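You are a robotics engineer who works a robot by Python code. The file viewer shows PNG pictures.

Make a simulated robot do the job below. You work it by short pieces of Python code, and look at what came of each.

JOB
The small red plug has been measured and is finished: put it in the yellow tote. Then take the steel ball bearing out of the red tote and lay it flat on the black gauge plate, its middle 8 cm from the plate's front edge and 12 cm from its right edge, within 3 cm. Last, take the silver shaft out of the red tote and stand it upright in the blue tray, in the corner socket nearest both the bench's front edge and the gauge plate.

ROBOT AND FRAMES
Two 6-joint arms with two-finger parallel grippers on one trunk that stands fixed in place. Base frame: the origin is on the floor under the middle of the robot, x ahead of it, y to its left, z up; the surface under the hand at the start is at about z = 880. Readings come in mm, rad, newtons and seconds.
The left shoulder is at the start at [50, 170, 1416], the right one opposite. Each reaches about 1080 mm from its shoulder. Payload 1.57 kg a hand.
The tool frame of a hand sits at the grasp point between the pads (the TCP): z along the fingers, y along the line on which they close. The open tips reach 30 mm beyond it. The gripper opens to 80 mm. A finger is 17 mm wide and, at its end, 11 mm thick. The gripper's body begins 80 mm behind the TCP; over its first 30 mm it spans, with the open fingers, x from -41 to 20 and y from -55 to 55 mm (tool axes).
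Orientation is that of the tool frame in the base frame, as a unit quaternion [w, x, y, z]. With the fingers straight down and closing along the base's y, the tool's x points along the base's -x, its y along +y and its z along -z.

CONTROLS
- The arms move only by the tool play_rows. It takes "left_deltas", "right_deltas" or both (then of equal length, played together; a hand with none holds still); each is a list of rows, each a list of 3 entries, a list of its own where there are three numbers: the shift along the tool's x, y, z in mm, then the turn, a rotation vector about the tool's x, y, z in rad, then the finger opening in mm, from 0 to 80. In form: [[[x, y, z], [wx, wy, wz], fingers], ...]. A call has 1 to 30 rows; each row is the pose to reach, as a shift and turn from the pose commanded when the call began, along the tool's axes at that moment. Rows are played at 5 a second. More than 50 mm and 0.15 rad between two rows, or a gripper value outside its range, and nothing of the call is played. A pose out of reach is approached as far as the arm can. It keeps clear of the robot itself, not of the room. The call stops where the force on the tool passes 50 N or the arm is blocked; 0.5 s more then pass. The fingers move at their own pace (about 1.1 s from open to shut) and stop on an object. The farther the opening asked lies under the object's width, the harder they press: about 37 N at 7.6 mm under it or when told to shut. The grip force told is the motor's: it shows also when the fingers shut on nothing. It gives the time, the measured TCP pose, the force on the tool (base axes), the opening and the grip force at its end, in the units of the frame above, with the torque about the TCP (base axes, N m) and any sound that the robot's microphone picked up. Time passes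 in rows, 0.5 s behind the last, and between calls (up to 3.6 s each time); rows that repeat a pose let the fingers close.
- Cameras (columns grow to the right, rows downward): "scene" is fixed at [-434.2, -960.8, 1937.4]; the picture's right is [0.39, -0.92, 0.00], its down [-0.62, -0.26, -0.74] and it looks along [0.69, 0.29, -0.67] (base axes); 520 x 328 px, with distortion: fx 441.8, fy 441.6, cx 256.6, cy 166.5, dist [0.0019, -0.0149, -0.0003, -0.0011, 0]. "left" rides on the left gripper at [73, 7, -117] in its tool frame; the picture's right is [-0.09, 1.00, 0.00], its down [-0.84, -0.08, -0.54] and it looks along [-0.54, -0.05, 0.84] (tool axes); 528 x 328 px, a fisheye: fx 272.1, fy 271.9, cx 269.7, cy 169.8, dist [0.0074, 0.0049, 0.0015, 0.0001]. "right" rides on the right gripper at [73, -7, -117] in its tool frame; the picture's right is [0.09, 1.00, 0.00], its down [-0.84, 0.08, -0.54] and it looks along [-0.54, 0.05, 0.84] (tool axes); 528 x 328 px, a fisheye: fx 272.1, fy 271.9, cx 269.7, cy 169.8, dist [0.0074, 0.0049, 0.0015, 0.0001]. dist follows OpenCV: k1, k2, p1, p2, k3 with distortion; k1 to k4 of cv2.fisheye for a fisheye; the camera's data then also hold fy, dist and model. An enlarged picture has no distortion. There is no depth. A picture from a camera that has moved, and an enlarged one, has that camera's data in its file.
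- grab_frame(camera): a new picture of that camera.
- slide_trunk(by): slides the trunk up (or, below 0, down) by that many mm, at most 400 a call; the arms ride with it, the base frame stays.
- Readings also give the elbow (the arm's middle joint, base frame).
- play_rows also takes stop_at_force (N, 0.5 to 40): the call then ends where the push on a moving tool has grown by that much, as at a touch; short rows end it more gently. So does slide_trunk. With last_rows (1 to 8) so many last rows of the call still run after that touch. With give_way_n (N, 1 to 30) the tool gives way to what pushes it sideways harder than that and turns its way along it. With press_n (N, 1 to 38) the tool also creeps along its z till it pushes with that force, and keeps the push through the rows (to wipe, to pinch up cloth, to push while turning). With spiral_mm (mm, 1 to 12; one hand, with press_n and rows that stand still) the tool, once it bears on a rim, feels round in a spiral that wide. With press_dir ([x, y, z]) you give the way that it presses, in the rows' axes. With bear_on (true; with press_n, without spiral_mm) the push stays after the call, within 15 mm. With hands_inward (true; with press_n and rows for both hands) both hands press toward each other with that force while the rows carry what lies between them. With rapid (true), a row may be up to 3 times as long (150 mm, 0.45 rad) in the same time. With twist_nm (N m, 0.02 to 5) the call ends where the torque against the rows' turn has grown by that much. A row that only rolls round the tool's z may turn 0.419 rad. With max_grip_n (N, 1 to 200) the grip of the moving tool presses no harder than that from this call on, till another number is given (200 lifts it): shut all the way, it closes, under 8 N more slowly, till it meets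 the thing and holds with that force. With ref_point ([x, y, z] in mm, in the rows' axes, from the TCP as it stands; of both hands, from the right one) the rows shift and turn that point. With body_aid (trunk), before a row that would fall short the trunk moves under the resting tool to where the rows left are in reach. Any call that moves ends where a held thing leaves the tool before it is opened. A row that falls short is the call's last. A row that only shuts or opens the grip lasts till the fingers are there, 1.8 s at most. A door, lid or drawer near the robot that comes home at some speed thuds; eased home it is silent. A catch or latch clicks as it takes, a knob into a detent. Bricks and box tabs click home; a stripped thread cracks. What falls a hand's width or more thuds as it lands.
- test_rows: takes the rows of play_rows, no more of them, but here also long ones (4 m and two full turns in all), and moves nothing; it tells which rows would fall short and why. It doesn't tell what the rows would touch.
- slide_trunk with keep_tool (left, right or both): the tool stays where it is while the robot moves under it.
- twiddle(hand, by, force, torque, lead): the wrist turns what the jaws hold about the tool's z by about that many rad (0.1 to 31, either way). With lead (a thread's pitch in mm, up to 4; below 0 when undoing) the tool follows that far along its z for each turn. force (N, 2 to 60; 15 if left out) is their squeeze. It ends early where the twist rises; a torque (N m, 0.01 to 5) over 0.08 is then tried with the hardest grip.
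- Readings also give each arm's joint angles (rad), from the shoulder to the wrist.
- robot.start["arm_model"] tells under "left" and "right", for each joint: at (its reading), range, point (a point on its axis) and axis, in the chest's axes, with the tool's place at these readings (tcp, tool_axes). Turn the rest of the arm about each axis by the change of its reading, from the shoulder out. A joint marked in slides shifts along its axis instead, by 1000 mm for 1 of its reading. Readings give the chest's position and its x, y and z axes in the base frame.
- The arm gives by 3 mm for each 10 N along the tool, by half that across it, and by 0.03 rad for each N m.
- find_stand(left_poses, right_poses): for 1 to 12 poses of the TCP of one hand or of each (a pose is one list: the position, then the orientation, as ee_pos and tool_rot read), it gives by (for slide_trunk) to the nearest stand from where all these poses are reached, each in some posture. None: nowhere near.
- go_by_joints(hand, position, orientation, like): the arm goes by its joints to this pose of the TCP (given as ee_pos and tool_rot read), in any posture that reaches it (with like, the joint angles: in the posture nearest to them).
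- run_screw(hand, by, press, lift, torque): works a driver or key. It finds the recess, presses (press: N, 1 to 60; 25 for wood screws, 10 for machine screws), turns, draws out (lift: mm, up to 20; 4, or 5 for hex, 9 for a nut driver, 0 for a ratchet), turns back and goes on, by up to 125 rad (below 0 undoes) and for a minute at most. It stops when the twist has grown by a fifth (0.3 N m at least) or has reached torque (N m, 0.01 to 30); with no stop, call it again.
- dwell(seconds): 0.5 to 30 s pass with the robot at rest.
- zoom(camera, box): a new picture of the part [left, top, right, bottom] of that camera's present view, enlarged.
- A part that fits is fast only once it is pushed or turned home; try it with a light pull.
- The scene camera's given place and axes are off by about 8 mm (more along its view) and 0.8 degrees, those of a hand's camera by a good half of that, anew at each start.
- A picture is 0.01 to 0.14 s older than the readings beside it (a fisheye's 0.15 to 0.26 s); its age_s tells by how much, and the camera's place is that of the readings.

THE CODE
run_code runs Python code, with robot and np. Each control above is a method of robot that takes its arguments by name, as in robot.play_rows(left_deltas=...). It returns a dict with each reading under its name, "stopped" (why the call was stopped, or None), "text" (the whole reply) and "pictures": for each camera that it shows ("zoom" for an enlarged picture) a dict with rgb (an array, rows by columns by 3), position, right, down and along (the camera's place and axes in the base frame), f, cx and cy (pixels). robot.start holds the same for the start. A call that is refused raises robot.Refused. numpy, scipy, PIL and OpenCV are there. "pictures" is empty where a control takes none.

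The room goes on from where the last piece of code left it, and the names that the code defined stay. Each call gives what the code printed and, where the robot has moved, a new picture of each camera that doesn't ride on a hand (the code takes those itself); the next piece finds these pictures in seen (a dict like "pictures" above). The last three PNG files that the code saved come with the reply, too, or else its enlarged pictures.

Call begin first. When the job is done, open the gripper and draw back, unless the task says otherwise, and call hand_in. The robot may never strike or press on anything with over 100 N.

Request:
begin()

```text
The code runs in /workdir/runs/start0.
t: 0.0
left_ee_pos: [716.1, -61.1, 1195.0]
left_tool_rot: [0.0, 0.0, 1.0, 0.001]
left_ft_force: [0.2, -0.1, 0.4]
left_wrist_torque: [0.01, 0.0, -0.02]
left_grip_width: 79.9
left_gripper_force: 0.0
left_joint angles: [-0.335, 0.0, 0.129, 0.176, 0.0, -1.571, 0.335]
left_elbow: [622.2, -26.9, 1412.5]
right_ee_pos: [473.1, -660.5, 1195.0]
right_tool_rot: [0.0, 0.0, 1.0, 0.001]
right_ft_force: [0.8, 0.7, 0.5]
right_wrist_torque: [-0.01, -0.01, 0.01]
right_grip_width: 80.0
right_gripper_force: 0.0
right_joint angles: [0.859, 0.0, 0.112, 0.136, 0.0, -1.571, -0.859]
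right_elbow: [407.8, -583.1, 1416.5]
trunk travel left (down, up): [-921.0, 49.0]
chest position: [0.7, -0.5, 1416.3]
chest axes: [[1.0, 0.0, -0.0004], [0.0, 1.0, 0.001], [0.0004, -0.001, 1.0]]
at 0 s; pictures: scene
```

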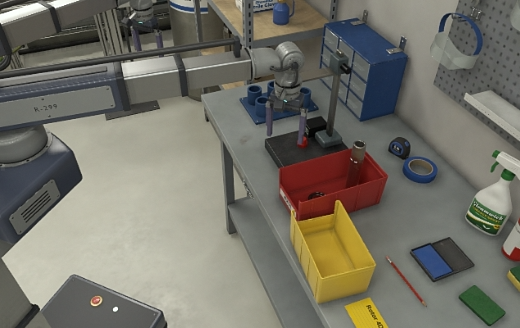

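```python
from PIL import Image
import cv2, json
print(robot.start.keys())
print(robot.start['arm_model'])
def save(p,name,scale=1):
    im=Image.fromarray(p['rgb'])
    if scale!=1: im=im.resize((int(im.width*scale),int(im.height*scale)),Image.LANCZOS)
    im.save(name)
L=robot.grab_frame(camera='left'); R=robot.grab_frame(camera='right')
print(L['text']); print({k:v for k,v in L['pictures']['left'].items() if k!='rgb'})
save(L['pictures']['left'],'l.png',2); save(R['pictures']['right'],'r.png',2)
Z=robot.zoom(camera='scene',box=[220,60,420,230])
print({k:v for k,v in Z['pictures']['zoom'].items() if k!='rgb'}, Z['pictures']['zoom']['rgb'].shape)
save(Z['pictures']['zoom'],'z.png')
```

```text
dict_keys(['stopped', 'text', 't', 'left_ee_pos', 'left_tool_rot', 'left_ft_force', 'left_wrist_torque', 'left_grip_width', 'left_gripper_force', 'left_joint angles', 'left_elbow', 'right_ee_pos', 'right_tool_rot', 'right_ft_force', 'right_wrist_torque', 'right_grip_width', 'right_gripper_force', 'right_joint angles', 'right_elbow', 'trunk travel left (down, up)', 'chest position', 'chest axes', 'pictures', 'arm_model'])
{'left': {'at': [-0.33423, 0.0, 0.12881, 0.17593, 0.0, -1.57097, 0.33423], 'range': [[-1.8675, 1.8675], [0.0, 0.0], [0.0, 0.24435], [0.0, 0.24435], [-2.86234, 2.86234], [-2.00713, 2.00713], [-3.00197, 3.00197]], 'point': [[49.5, 171.3, -109.5], [49.4, 171.4, 0.5], [435.7, 37.3, 0.8], [620.7, -27.0, 1.0], [620.7, -27.0, 1.0], [715.2, -59.8, 1.0], [715.2, -59.8, -64.0]], 'axis': [[-0.0004, 0.001, 1.0], [0.0, 0.0, 0.0], [0.9447, -0.3281, 0.0007], [0.9447, -0.3281, 0.0007], [-0.9447, 0.3281, -0.0007], [-0.3281, -0.9447, 0.0008], [-0.0004, 0.0009, 1.0]], 'slides': [False, False, True, True, False, False, False], 'tcp': [715.2, -60.0, -219.0], 'tool_axes': [[-1.0, 0.0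, -0.0004], [0.0, 1.0, -0.0009], [0.0004, -0.0009, -1.0]]}, 'right': {'at': [0.85783, 0.0, 0.111, 0.13561, 0.0, -1.5708, -0.85783], 'range': [[-1.8675, 1.8675], [0.0, 0.0], [0.0, 0.24435], [0.0, 0.24435], [-2.86234, 2.86234], [-2.00713, 2.00713], [-3.00197, 3.00197]], 'point': [[49.5, -168.7, -109.1], [49.4, -168.6, 0.9], [305.2, -464.4, 1.3], [407.0, -582.1, 1.4], [407.0, -582.1, 1.4], [472.4, -657.8, 1.5], [472.4, -657.9, -63.5]], 'axis': [[0.0004, -0.001, -1.0], [0.0, 0.0, 0.0], [0.654, -0.7565, 0.001], [0.654, -0.7565, 0.001], [0.654, -0.7565, 0.001], [-0.7565, -0.654, 0.0004], [0.0004, -0.0011, -1.0]], 'slides': [False, False, True, True, False, False, False], 'tcp': [472.5, -658.0, -218.5], 'tool_axes': [[-1.0, 0.0, -0.0004], [0.0, 1.0, -0.0011], [0.0004, -0.0011, -1.0]]}}
taken
{'position': array([ 644.1,  -55.8, 1312.4]), 'right': array([0.0925, 0.9957, 0.0014]), 'down': array([ 0.8366, -0.0785,  0.5422]), 'along': array([ 0.54  , -0.0489, -0.8403]), 'f': 272.1, 'cx': 269.7, 'cy': 169.8, 'fy': 271.9, 'dist': array([0.0074, 0.0049, 0.0015, 0.0001]), 'model': 'fisheye', 'age_s': 0.181}
{'position': array([-434.2, -960.8, 1937.4]), 'right': array([ 0.3867, -0.9222,  0.    ]), 'down': array([-0.6161, -0.2583, -0.7441]), 'along': array([ 0.6862,  0.2877, -0.6681]), 'f': 850.0, 'cx': 137.7, 'cy': 204.9, 'age_s': 0.093} (327, 520, 3)
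at 0 s; pictures: l.png, r.png, z.png
```

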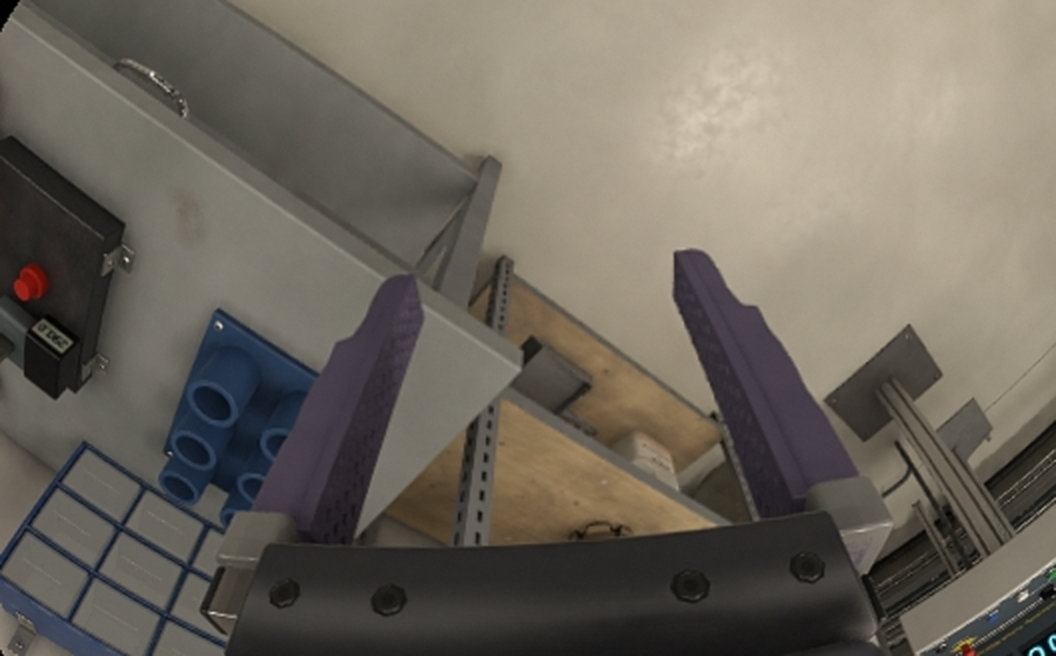

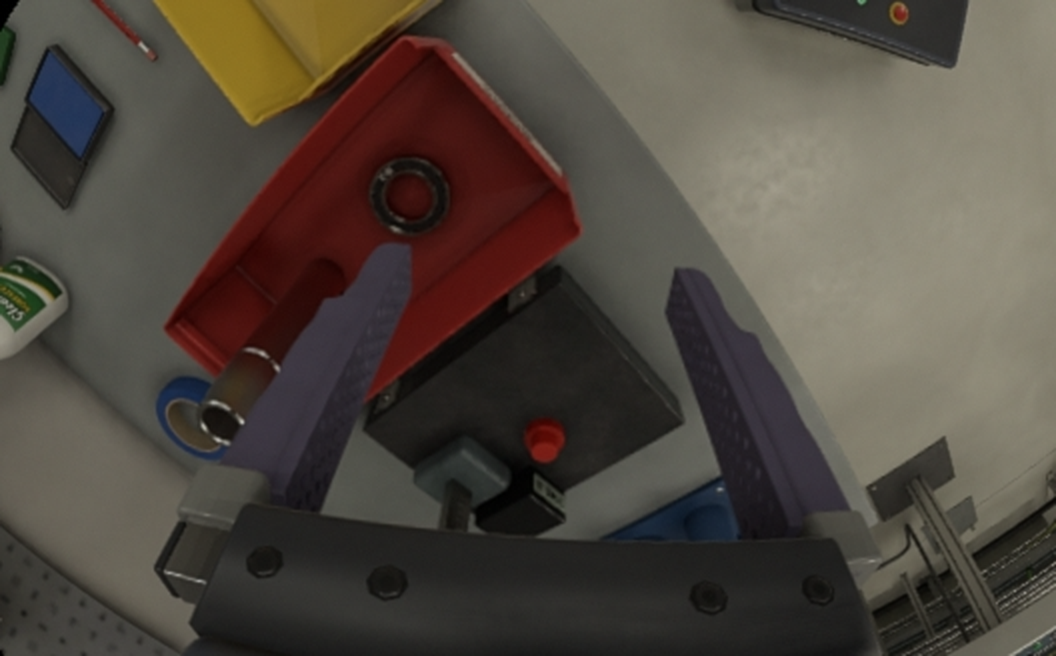

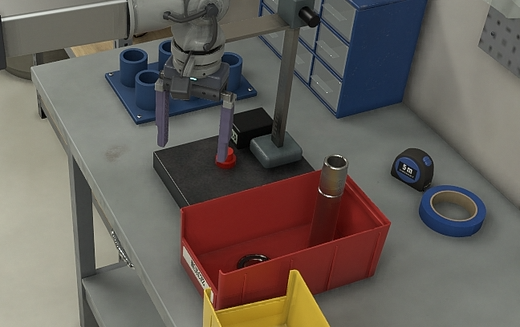

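```python
from scipy.spatial.transform import Rotation as Rot
np.set_printoptions(precision=1,suppress=True)
def ray(p,u,v):
    fx=p['f']; fy=p.get('fy',fx)
    K=np.array([[fx,0,p['cx']],[0,fy,p['cy']],[0,0,1.]])
    pt=np.array([[[u,v]]],float)
    if p.get('model')=='fisheye':
        x=(u-p['cx'])/fx; y=(v-p['cy'])/fy; td=np.hypot(x,y); th=td; k=p['dist']
        for i in range(20):
            th=td/(1+k[0]*th**2+k[1]*th**4+k[2]*th**6+k[3]*th**8)
        d=np.array([np.sin(th)*x/max(td,1e-9),np.sin(th)*y/max(td,1e-9),np.cos(th)])
    elif 'dist' in p and p['dist'] is not None:
        q=cv2.undistortPoints(pt,K,np.array(p['dist'],float))[0,0]; d=np.array([q[0],q[1],1.])
    else:
        d=np.array([(u-p['cx'])/fx,(v-p['cy'])/fy,1.])
    w=d[0]*np.array(p['right'])+d[1]*np.array(p['down'])+d[2]*np.array(p['along'])
    return np.array(p['position'],float),w/np.linalg.norm(w)
def onz(p,u,v,z):
    o,d=ray(p,u,v); return o+d*(z-o[2])/d[2]
def proj(p,X):
    X=np.array(X,float)-p['position']
    c=np.array([X@p['right'],X@p['down'],X@p['along']])
    fx=p['f']; fy=p.get('fy',fx)
    if p.get('model')=='fisheye':
        r=np.hypot(c[0],c[1]); th=np.arctan2(r,c[2]); k=p['dist']
        td=th*(1+k[0]*th**2+k[1]*th**4+k[2]*th**6+k[3]*th**8)
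        return np.array([p['cx']+fx*td*c[0]/max(r,1e-9),p['cy']+fy*td*c[1]/max(r,1e-9)])
    x,y=c[0]/c[2],c[1]/c[2]
    if 'dist' in p and p['dist'] is not None:
        k1,k2,p1,p2,k3=p['dist']; r2=x*x+y*y; s=1+k1*r2+k2*r2**2+k3*r2**3
        x,y=x*s+2*p1*x*y+p2*(r2+2*x*x), y*s+p1*(r2+2*y*y)+2*p2*x*y
    return np.array([p['cx']+fx*x,p['cy']+fy*y])
def tri(obs):
    A=np.zeros((3,3)); b=np.zeros(3); rs=[]
    for p,u,v in obs:
        o,d=ray(p,u,v); M=np.eye(3)-np.outer(d,d); A+=M; b+=M@o; rs.append((o,M))
    X=np.linalg.solve(A,b)
    return X,[round(float(np.linalg.norm(M@(X-o))),1) for o,M in rs]
S0=robot.start['pictures']['scene']; L0=L['pictures']['left']; R0=R['pictures']['right']; Z0=Z['pictures']['zoom']
print('plug top',tri([(L0,25/2,288/2),(R0,545/2,448/2)]))
print('plate FL',tri([(L0,125/2,226/2),(R0,684/2,422/2)]))
print('plate FR',tri([(L0,12/2,137/2),(R0,560/2,266/2)]))
print('plate FL',tri([(L0,125/2,226/2),(R0,684/2,422/2),(Z0,153,151)]))
print('shaft top',tri([(Z0,336,161),(R0,220/2,422/2)]))
print('bench corner',tri([(Z0,31,68),(L0,521/2,353/2)]))
for n,(u,v) in dict(benchcorner=(202,95),benchfront=(322,322),benchfront2=(280,240)).items(): print(n,onz(S0,u,v,880))
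print('bearing',onz(R0,410/2,196/2,895))
for nm,b in dict(z1=[230,65,330,128],z2=[255,110,355,173],z3=[270,135,400,225]).items():
    z=robot.zoom(camera='scene',box=b); globals()[nm]=z['pictures']['zoom']; save(z['pictures']['zoom'],nm+'.png',2)
```

```text
plug top (array([ 766.7, -628.9,  934.3]), [1.3, 1.3])
plate FL (array([ 748.3, -481.6,  893.2]), [6.9, 6.9])
plate FR (array([ 605.9, -631.6,  872.2]), [3.2, 3.2])
plate FL (array([ 753.3, -483.3,  904.2]), [17.5, 5.1, 20.8])
shaft top (array([ 624. , -845.8, 1100.6]), [9.9, 9.9])
bench corner (array([ 947.7, -109.2,  890.3]), [18.4, 18.4])
benchcorner [ 990.9 -104.8  880. ]
benchfront [ 164.2 -892.7  880. ]
benchfront2 [ 372.4 -699.4  880. ]
bearing [ 539.5 -759.7  895. ]
at 0 s; pictures: z1.png, z2.png, z3.png
```

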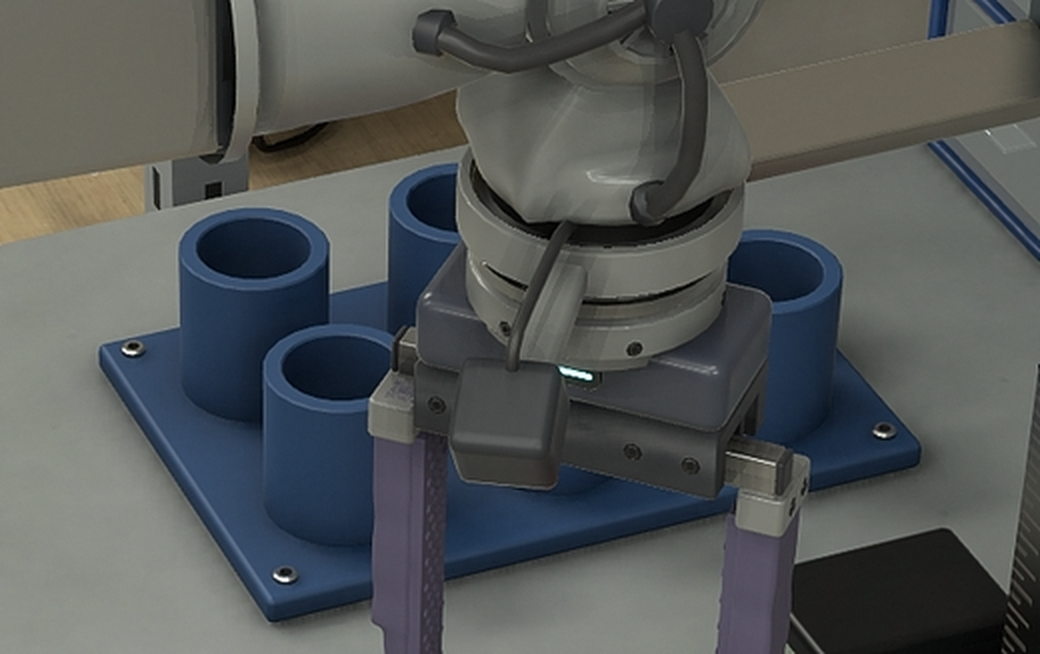

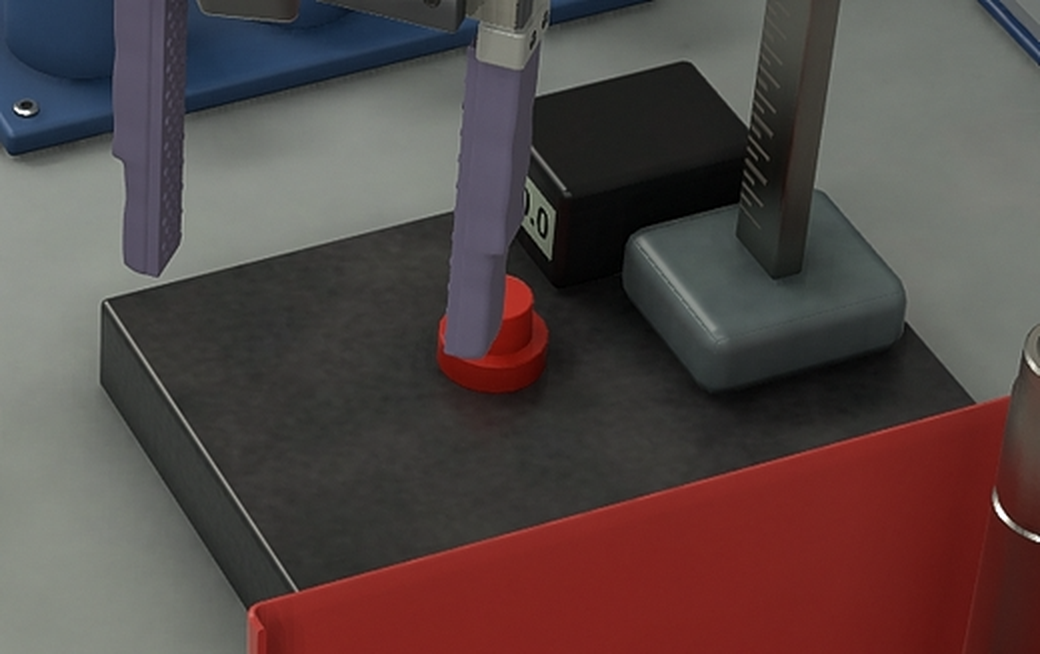

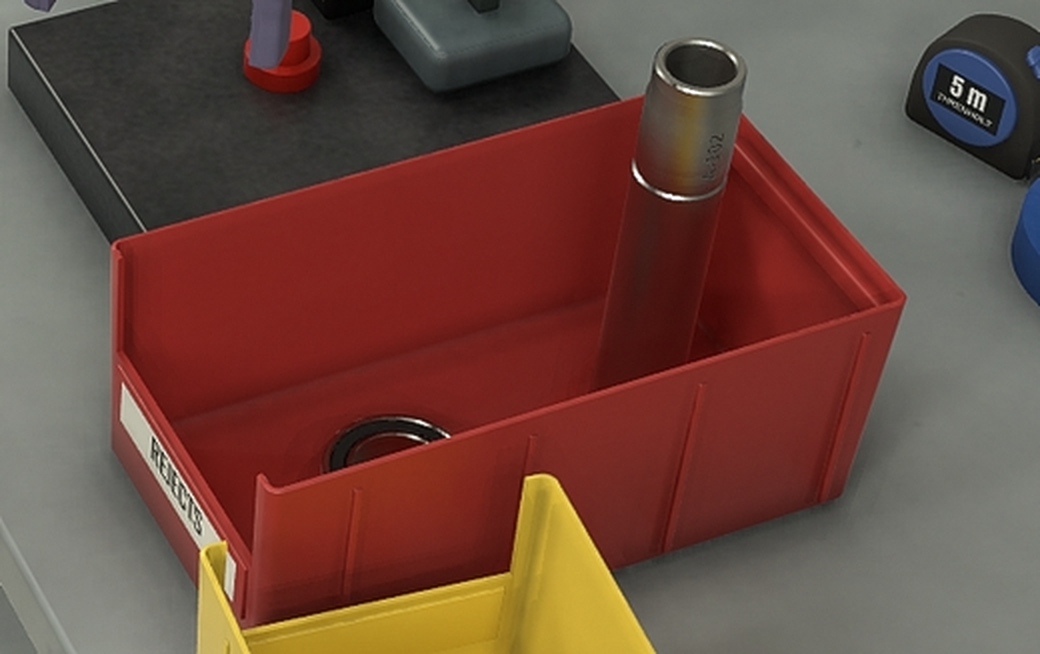

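```python
for nm,b in dict(z1=[240,20,400,120],z2=[0,0,320,200],z3=[270,190,480,328]).items():
    z=robot.zoom(camera='scene',box=b); globals()[nm]=z['pictures']['zoom']; save(z['pictures']['zoom'],nm+'.png',2)
```

```text
at 0 s; pictures: z1.png, z2.png, z3.png
```

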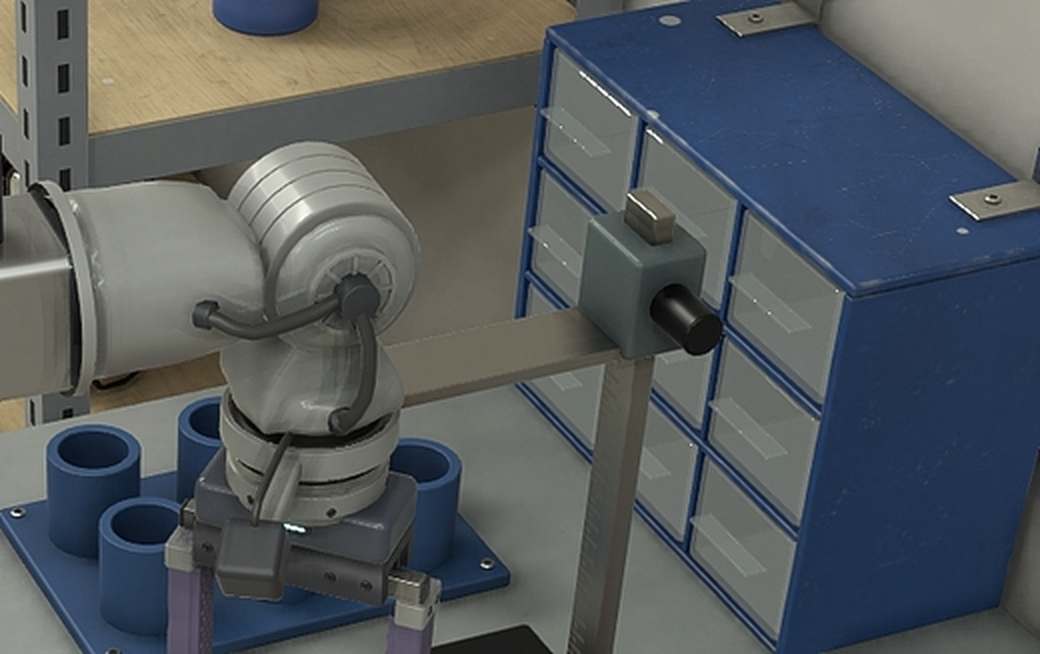

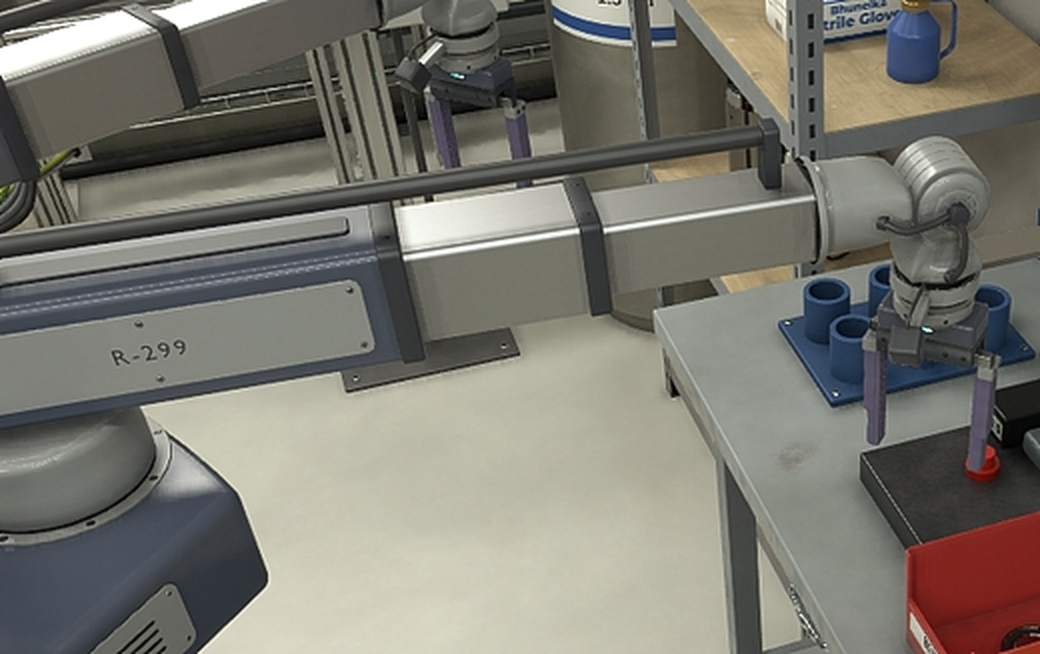

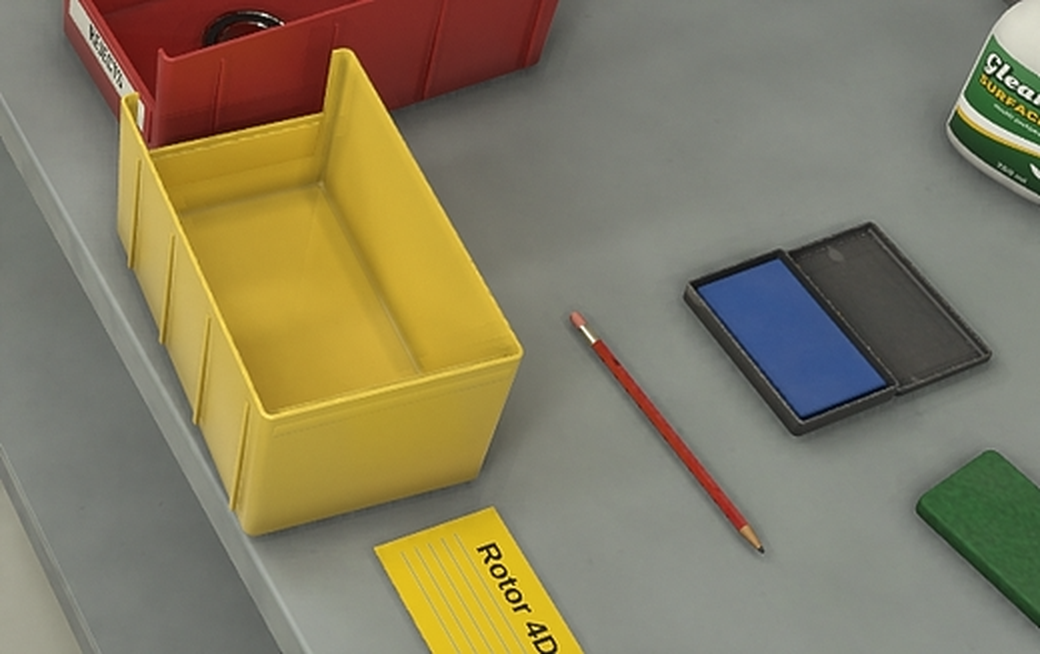

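```python
ST=dict(robot.start)
def upd(r):
    global ST
    for k,v in r.items():
        if k not in('pictures',): ST[k]=v
    return r
def Rq(q): return Rot.from_quat([q[1],q[2],q[3],q[0]])
def qR(R):
    q=R.as_quat(); return [float(q[3]),float(q[0]),float(q[1]),float(q[2])]
def pose(h): return np.array(ST[h+'_ee_pos'],float),Rq(ST[h+'_tool_rot'])
def ori(yaw,pitch=0,roll=0):
    # yaw(deg): heading in which the camera looks (tool -x); pitch(deg): fingers lean forward along that heading
    R0=Rot.from_matrix(np.array([[-1,0,0],[0,1,0],[0,0,-1.]]))
    return Rot.from_euler('z',yaw,degrees=True)*Rot.from_euler('y',-pitch,degrees=True)*Rot.from_euler('x',roll,degrees=True)*R0
GRIP={'left':80,'right':80}
def mkrows(h,P=None,R=None,grip=None,step=30,astep=0.1,n=None):
    p0,R0=pose(h)
    P=p0 if P is None else np.array(P,float); R=R0 if R is None else R
    d=R0.inv().apply(P-p0); w=(R0.inv()*R).as_rotvec()
    if n is None: n=int(max(1,np.ceil(np.linalg.norm(d)/step),np.ceil(np.linalg.norm(w)/astep)))
    g=GRIP[h] if grip is None else grip
    return [[(d*i/n).tolist(),(w*i/n).tolist(),float(g)] for i in range(1,n+1)]
def rep(r,h='right'):
    p,R=pose(h)
    print('t',r.get('t'),'stop',r.get('stopped'),h,'pos',p,'z-axis',np.round(R.apply([0,0,1]),3).tolist(),'x-axis',np.round(R.apply([1,0,0]),3).tolist(),'F',ST[h+'_ft_force'],'T',ST[h+'_wrist_torque'],'w',ST[h+'_grip_width'],'gf',ST[h+'_gripper_force'],'chestz',ST['chest position'][2],'q',ST[h+'_joint angles'])
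    for ln in r['text'].split('\n'):
        if not any(ln.startswith(k) for k in('t:','left_','right_','chest','trunk travel')): print('   >',ln)
def move(h,P=None,R=None,grip=None,step=30,astep=0.1,n=None,hold=0,**kw):
    rows=mkrows(h,P,R,grip,step,astep,n); rows+= [rows[-1]]*hold
    assert len(rows)<=30,len(rows)
    r=upd(robot.play_rows(**{h+'_deltas':rows},**kw))
    if grip is not None: GRIP[h]=grip
    rep(r,h); return r
def test(h,P=None,R=None,n=1):
    r=robot.test_rows(**{h+'_deltas':mkrows(h,P,R,n=n)}); print(r['text']); return r
def trunk(by,**kw):
    r=upd(robot.slide_trunk(by=float(by),**kw)); rep(r); return r
def grab(c): return robot.grab_frame(camera=c)['pictures'][c]
def zoom(c,box): return robot.zoom(camera=c,box=[float(b) for b in box])['pictures']['zoom']
test('right',[473,-660,1195],ori(-46))
test('right',[473,-660,1240],ori(-46))
test('right',[473,-660,1100],ori(-46))
test('right',[400,-520,1195],ori(-46,20))
print(robot.find_stand(right_poses=[[767,-629,930]+qR(ori(-33))])['text'])
```

```text
every row is in reach
right hand would fall short: row 1 (row 1: the arm can't take that pose from this posture; short by 45.0 mm and 0.768 rad; no clear posture reaches the last pose from here; with body_aid the robot looks for a place from which the rows are in reach)
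right hand would fall short: row 1 (row 1: the arm can't take that pose from this posture; short by 95.0 mm and 0.785 rad; no clear posture reaches the last pose from here; with body_aid the robot looks for a place from which the rows are in reach)
right hand would fall short: row 1 (row 1: the arm can't take that pose from this posture; short by 96.0 mm and 0.541 rad; no clear posture reaches the last pose from here; it does with the tool turned by [0.192, 0.175, 0.0] rad about the base axes; with body_aid the robot looks for a place from which the rows are in reach)
by: None
at 0 s; pictures: scene
```

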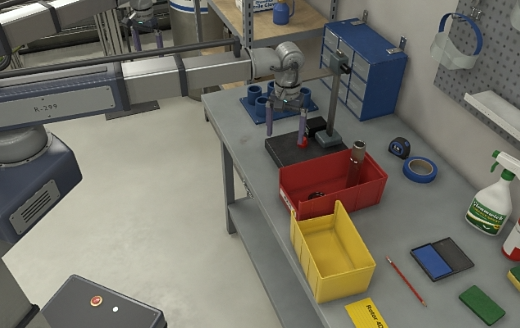

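```python
for P,y in [([767,-629,1195],-33),([624,-846,1195],-46),([900,-400,1195],-15),([400,-520,1195],-46),([350,-860,1195],-60)]:
    print(P,np.hypot(P[0]-50,P[1]+169)); test('right',P,ori(y))
for z in (930,945,1000,1095,1195):
    print(z,robot.find_stand(right_poses=[[767,-629,z]+qR(ori(-33))])['text'])
print(ST['trunk travel left (down, up)'])
```

```text
[767, -629, 1195] 851.8738169470876
every row is in reach
[624, -846, 1195] 887.5837988607047
right hand would fall short: row 1 (row 1: joint 2, 3 at its end (1 is at the shoulder); short by 11.0 mm and 0.035 rad; no clear posture reaches the last pose from here; with body_aid the robot looks for a place from which the rows are in reach)
[900, -400, 1195] 880.8297224776194
right hand would fall short: row 1 (row 1: joint 2, 3 at its end (1 is at the shoulder); short by 9.0 mm and 0.0 rad; no clear posture reaches the last pose from here; with body_aid the robot looks for a place from which the rows are in reach)
[400, -520, 1195] 495.68235796727726
every row is in reach
[350, -860, 1195] 753.3133478174935
every row is in reach
930 by: None
945 by: None
1000 by: None
1095 by: None
1195 by: None
[-921.0, 49.0]
at 0 s; pictures: scene
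```

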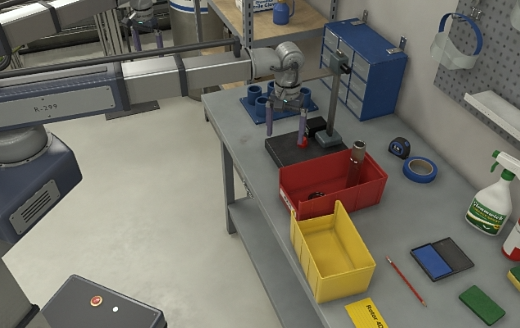

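```python
trunk(45)
z0=pose('right')[0][2]
move('right',[500,-560,z0],ori(-40))
V={}
V['a']=grab('right'); save(V['a'],'a.png',2)
move('right',[580,-450,z0],ori(-40))
V['b']=grab('right'); save(V['b'],'b.png',2)
z=zoom('scene',[230,40,400,180]); V['sz']=z; save(z,'z.png',2)
```

```text
t 1.3 stop None right pos [ 474.2 -661.1 1238.8] z-axis [-0.002, 0.002, -1.0] x-axis [-1.0, -0.0, 0.002] F [-0.5, 0.8, -0.4] T [0.01, 0.02, 0.0] w 80.0 gf 0.1 chestz 1460.7 q [0.859, 0.0, 0.112, 0.136, 0.0, -1.573, -0.859]
t 3.2 stop None right pos [ 500.2 -558.4 1239.8] z-axis [-0.001, -0.004, -1.0] x-axis [-0.766, 0.643, -0.001] F [0.2, 0.4, -0.5] T [0.01, 0.02, 0.02] w 80.0 gf 0.0 chestz 1461.2 q [0.709, 0.0, 0.086, 0.108, -0.003, -1.569, -0.01]
   > right joints allow a turn about the tool's z of: [2.967, -2.967]
t 4.6 stop None right pos [ 579.5 -447.6 1239.1] z-axis [0.003, -0.003, -1.0] x-axis [-0.766, 0.643, -0.004] F [0.3, -0.5, 0.4] T [0.0, 0.03, 0.02] w 80.0 gf 0.1 chestz 1461.2 q [0.483, 0.0, 0.086, 0.11, -0.002, -1.566, 0.215]
   > right joints allow a turn about the tool's z of: [2.793, -3.142]
at 5 s; pictures: scene, a.png, b.png, z.png
```

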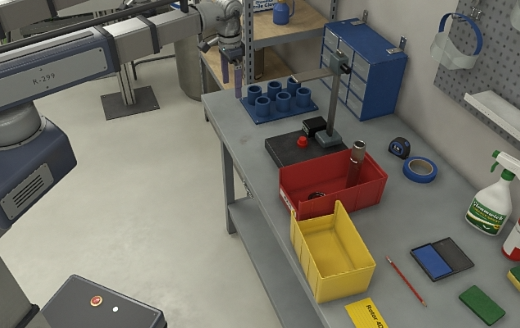

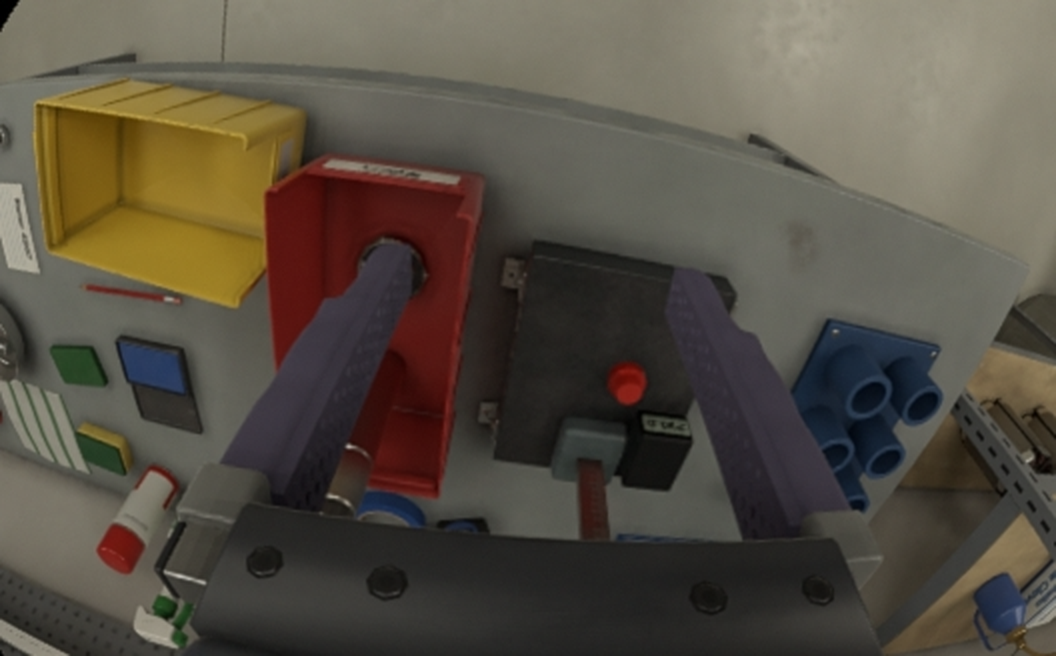

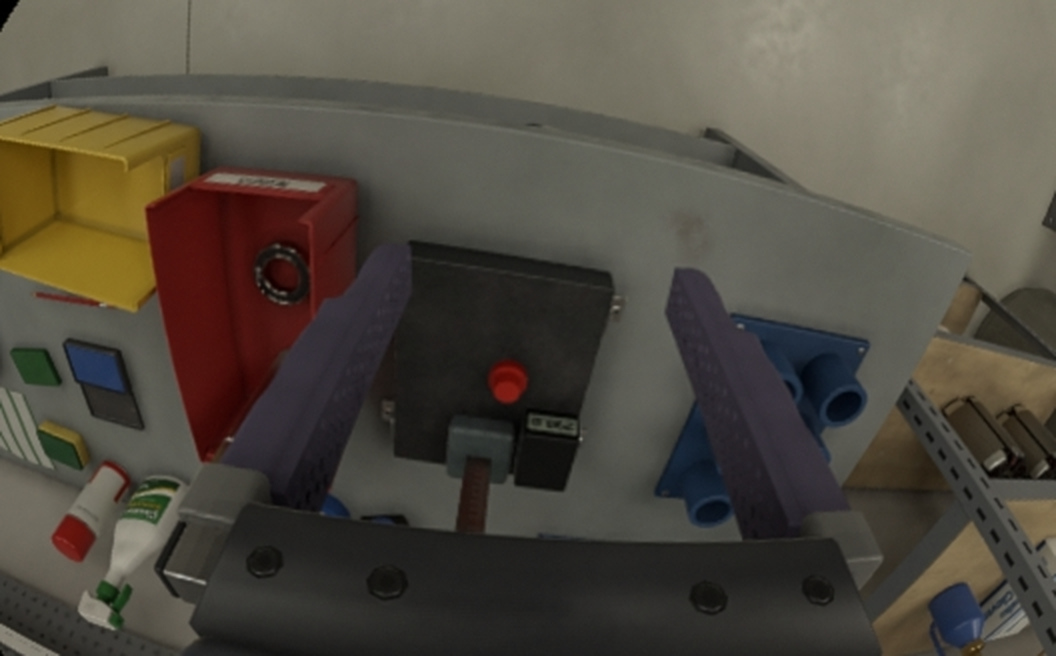

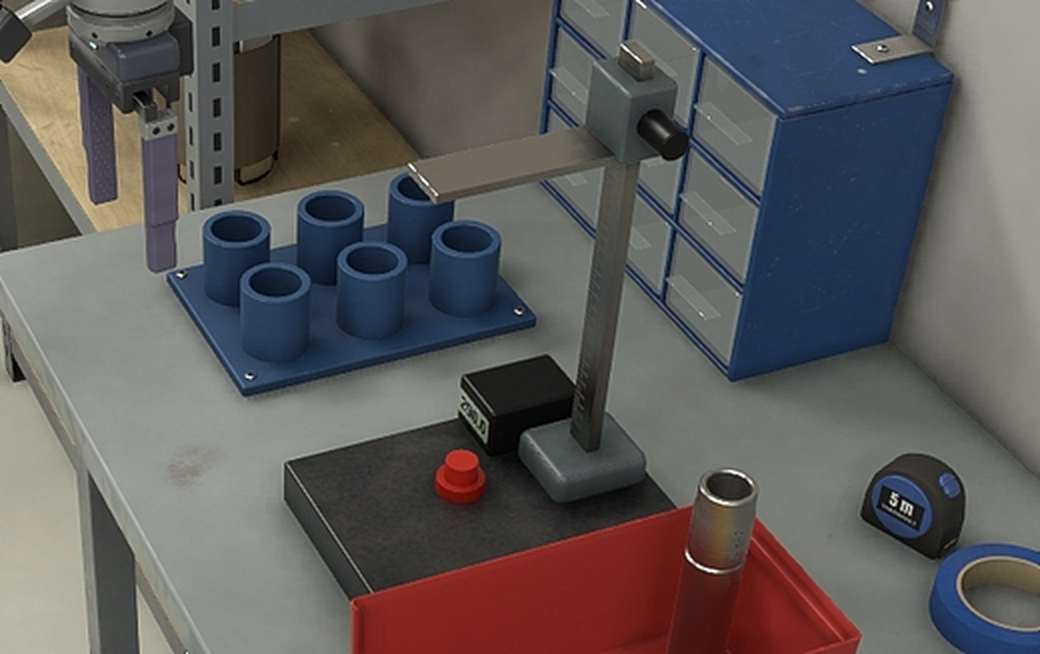

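```python
LW=220.
def wrist(h):
    p,R=pose(h); return p-LW*R.apply([0,0,1])
def wrows(h,W=None,R=None,grip=None,step=30,astep=0.1,n=None):
    p0,R0=pose(h); W0=wrist(h)
    W1=W0.copy()
    if W is not None: W1[:2]=W[:2]
    R=R0 if R is None else R
    w=(R0.inv()*R).as_rotvec()
    if n is None: n=int(max(1,np.ceil((np.linalg.norm(W1-W0)+LW*np.linalg.norm(w[:2]))/step),np.ceil(np.linalg.norm(w)/astep)))
    g=GRIP[h] if grip is None else grip
    rows=[]
    for i in range(1,n+1):
        s=i/n; Ri=R0*Rot.from_rotvec(w*s); Pi=W0+(W1-W0)*s+LW*Ri.apply([0,0,1])
        rows.append([R0.inv().apply(Pi-p0).tolist(),(w*s).tolist(),float(g)])
    return rows
def wmove(h,W=None,R=None,grip=None,step=30,astep=0.1,n=None,hold=0,check=True,**kw):
    rows=wrows(h,W,R,grip,step,astep,n); rows+=[rows[-1]]*hold
    assert len(rows)<=30,len(rows)
    if check:
        t=robot.test_rows(**{h+'_deltas':rows})['text']
        if 'every row is in reach' not in t: print('NOT PLAYED:',t); return None
    r=upd(robot.play_rows(**{h+'_deltas':rows},**kw))
    if grip is not None: GRIP[h]=grip
    rep(r,h); return r
wmove('right',[520,-330],ori(-40,30))
V['c']=grab('right'); save(V['c'],'a.png',2)
wmove('right',[380,-520],ori(-30,30))
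V['d']=grab('right'); save(V['d'],'b.png',2)
```

```text
t 7.4 stop None right pos [ 604.3 -403.  1268. ] z-axis [0.379, -0.319, -0.868] x-axis [-0.665, 0.559, -0.496] F [0.1, -0.5, 0.4] T [-0.01, -0.02, -0.05] w 80.0 gf 0.1 chestz 1461.2 q [0.333, 0.0, 0.037, 0.059, -0.201, -1.089, 0.415]
   > right joints allow a turn about the tool's z of: [2.443, -3.316]
t 9.7 stop None right pos [ 473.2 -576.2 1269.7] z-axis [0.438, -0.246, -0.865] x-axis [-0.746, 0.438, -0.502] F [-0.3, -0.8, 0.4] T [0.01, 0.0, -0.01] w 80.0 gf 0.0 chestz 1460.5 q [0.822, 0.0, 0.03, 0.051, 0.175, -1.07, -0.339]
   > right joints allow a turn about the tool's z of: [3.316, -2.618]
at 10 s; pictures: scene, a.png, b.png
```

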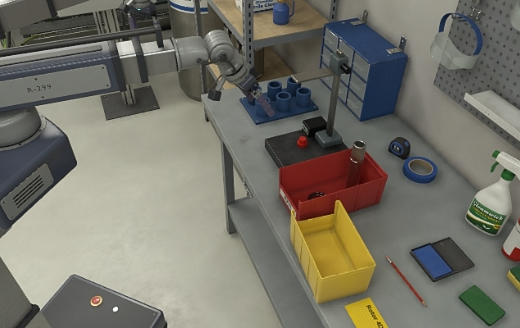

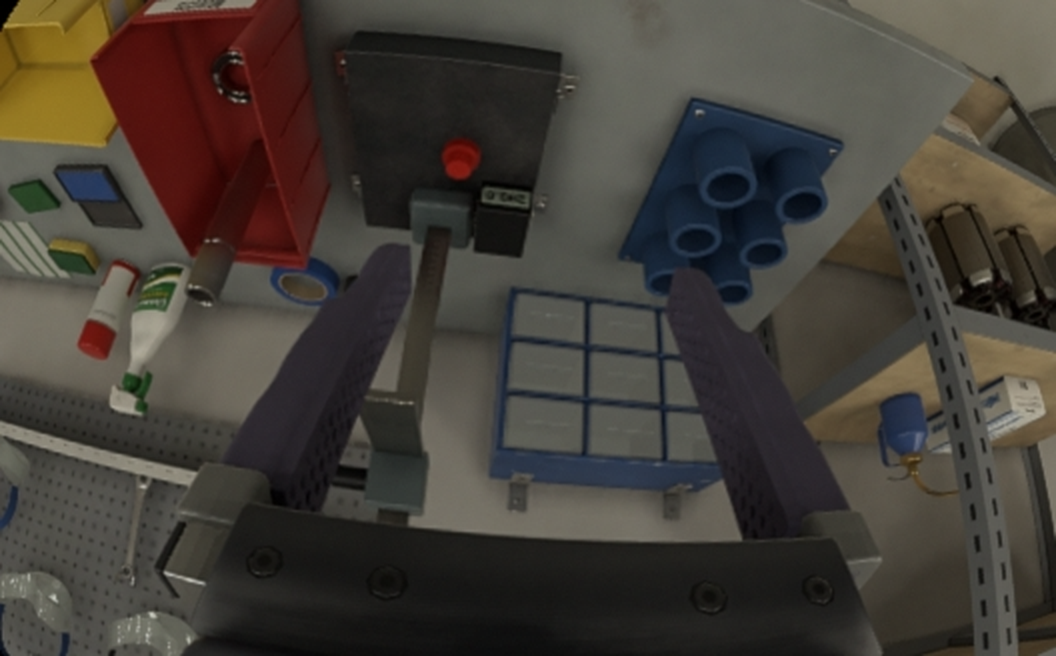

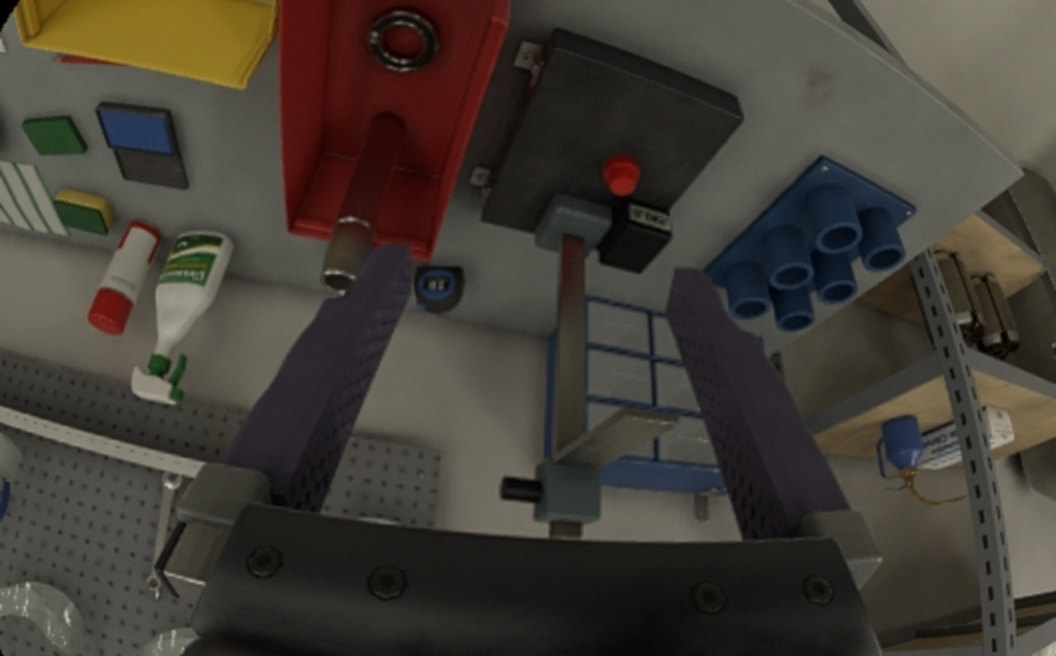

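```python
V['R0']=R0; V['L0']=L0
def T2(**kw): 
    return [(V[k],u/2-0.25,v/2-0.25) for k,(u,v) in kw.items()]
PTS=dict(
 plugtop=dict(a=(628,392),b=(507,391),c=(459,168),d=(622,184),R0=(545,448)),
 plateFR=dict(a=(531,257),c=(346,52),d=(552,48)),
 plateFL=dict(a=(737,295),b=(613,290),c=(561,71),d=(743,118),R0=(684,422)),
 plateBR=dict(a=(494,459),b=(394,456),c=(367,225),d=(482,219),R0=(364,429)),
 tipR=dict(c=(365,397),d=(624,408)),
 tipL=dict(c=(415,403),d=(677,421)),
 sock=dict(a=(868,398),c=(727,188),d=(838,236)),
 sock2=dict(a=(921,407),b=(843,405),c=(802,205),d=(884,257)),
 screwFR=dict(a=(836,332),b=(740,326),c=(700,113),d=(824,167)),
 screwFL=dict(a=(934,353),b=(862,350),c=(833,151),d=(909,211)),
 shafttop=dict(c=(201,295),d=(339,281),R0=(220,422)),
 bearing=dict(b=(283,274),d=(403,41),R0=(410,196)),
 benchc=dict(a=(1028,268),b=(970,254),c=(974,78),d=(1023,174)),
 redFRtop=dict(a=(267,192),b=(148,209),c=(93,60)),
 yelBL=dict(a=(238,305),b=(138,308),c=(104,142),d=(243,87)),
)
X={}
for k,v in PTS.items():
    X[k],e=tri(T2(**v)); print(k,X[k],e)
```

```text
plugtop [ 766.4 -632.7  936.3] [5.9, 11.6, 5.0, 4.3, 4.6]
plateFR [ 601.8 -641.3  908.8] [2.9, 1.4, 1.8]
plateFL [ 743.3 -493.2  909.8] [3.9, 10.5, 4.9, 4.4, 3.1]
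plateBR [ 788.  -818.9  908.2] [6.7, 10.1, 4.6, 2.9, 4.2]
tipR [ 705.5 -626.4 1206.8] [1.9, 1.9]
tipL [ 723.  -592.7 1213.1] [0.2, 0.2]
sock [ 921.9 -413.4  949.7] [1.7, 0.3, 1.7]
sock2 [1000.8 -342.3  940.6] [6.0, 10.7, 5.6, 0.8]
screwFR [ 877.1 -407.1  878.5] [2.7, 11.2, 6.4, 2.2]
screwFL [ 995.8 -285.3  881.3] [4.3, 10.5, 6.2, 1.9]
shafttop [ 627.1 -852.3 1087. ] [1.7, 2.2, 3.0]
bearing [ 550.7 -769.8  869.7] [4.8, 8.2, 4.8]
benchc [974.4 -94.3 862.8] [6.7, 6.6, 5.7, 2.4]
redFRtop [ 413.8 -745.6  990.6] [6.1, 8.9, 6.0]
yelBL [ 462.1 -848.6  988.7] [5.1, 11.0, 5.0, 6.1]
at 10 s; pictures: none, as the robot has not moved
```

```python
import time
def settle(s=0.6): return upd(robot.dwell(seconds=s))
sift=cv2.SIFT_create(nfeatures=800,contrastThreshold=0.015)
CV=[]
def calview(c='right'):
    settle()
    p=grab(c); P,R=pose(c)
    tiles=[]
    for x0 in (20,180,340):
        for y0 in (0,85,165):
            tiles.append(zoom(c,[x0,y0,x0+168,y0+105]))
    CV.append(dict(p=p,P=P,R=R,tiles=tiles,c=c)); return p
t0=time.time()
calview()
print(time.time()-t0)
wmove('right',[520,-330],ori(-40,30)); calview()
wmove('right',[640,-400],ori(-75,15)); calview()
wmove('right',[520,-600],ori(0,10)); calview()
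wmove('right',[560,-520],ori(-42,0)); calview()
print(time.time()-t0)
save(CV[-1]['tiles'][4],'a.png',2); save(CV[-1]['p'],'b.png',2)
print({k:v for k,v in CV[-1]['tiles'][0].items() if k!='rgb'},{k:v for k,v in CV[-1]['p'].items() if k!='rgb'})
```

```text
18.300726890563965
t 12.6 stop None right pos [ 604.5 -398.4 1268.3] z-axis [0.378, -0.328, -0.866] x-axis [-0.666, 0.552, -0.501] F [0.1, 0.3, -0.2] T [-0.02, 0.0, 0.03] w 80.0 gf 0.1 chestz 1461.8 q [0.323, 0.0, 0.037, 0.058, -0.213, -1.089, 0.422]
   > right joints allow a turn about the tool's z of: [2.443, -3.316]
t 15.4 stop None right pos [ 654.5 -455.7 1248.2] z-axis [0.062, -0.248, -0.967] x-axis [-0.248, 0.935, -0.255] F [-0.2, -0.2, 0.4] T [-0.01, 0.01, -0.02] w 80.0 gf 0.2 chestz 1461.8 q [0.372, 0.0, 0.106, 0.127, -0.213, -1.422, 0.958]
   > right joints allow a turn about the tool's z of: [0.0, 0.0]
t 19.2 stop None right pos [ 558.9 -602.  1243.6] z-axis [0.179, 0.002, -0.984] x-axis [-0.984, -0.002, -0.179] F [-0.8, 0.4, -0.5] T [-0.03, 0.01, 0.02] w 80.0 gf 0.1 chestz 1460.7 q [0.744, 0.0, 0.108, 0.127, 0.124, -1.436, -0.752]
   > right joints allow a turn about the tool's z of: [3.665, -2.094]
t 21.7 stop None right pos [ 557.7 -519.4 1240. ] z-axis [0.0, 0.0, -1.0] x-axis [-0.744, 0.668, 0.0] F [-0.1, 0.4, 0.3] T [0.01, 0.01, -0.02] w 80.0 gf 0.1 chestz 1460.7 q [0.602, 0.0, 0.099, 0.117, -0.002, -1.569, 0.133]
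   > right joints allow a turn about the tool's z of: [2.793, -3.142]
106.77042746543884
{'position': array([ 499.8, -475.4, 1357.1]), 'right': array([0.6, 0.8, 0. ]), 'down': array([ 0.7, -0.5,  0.5]), 'along': array([ 0.4, -0.3, -0.8]), 'f': 416.1, 'cx': 659.1, 'cy': 540.2, 'age_s': 0.246} {'position': array([ 499.8, -475.4, 1357.1]), 'right': array([0.6, 0.8, 0. ]), 'down': array([ 0.7, -0.5,  0.5]), 'along': array([ 0.4, -0.3, -0.8]), 'f': 272.1, 'cx': 269.7, 'cy': 169.8, 'fy': 271.9, 'dist': array([0., 0., 0., 0.]), 'model': 'fisheye', 'age_s': 0.246}
at 22 s; pictures: scene, a.png, b.png
```

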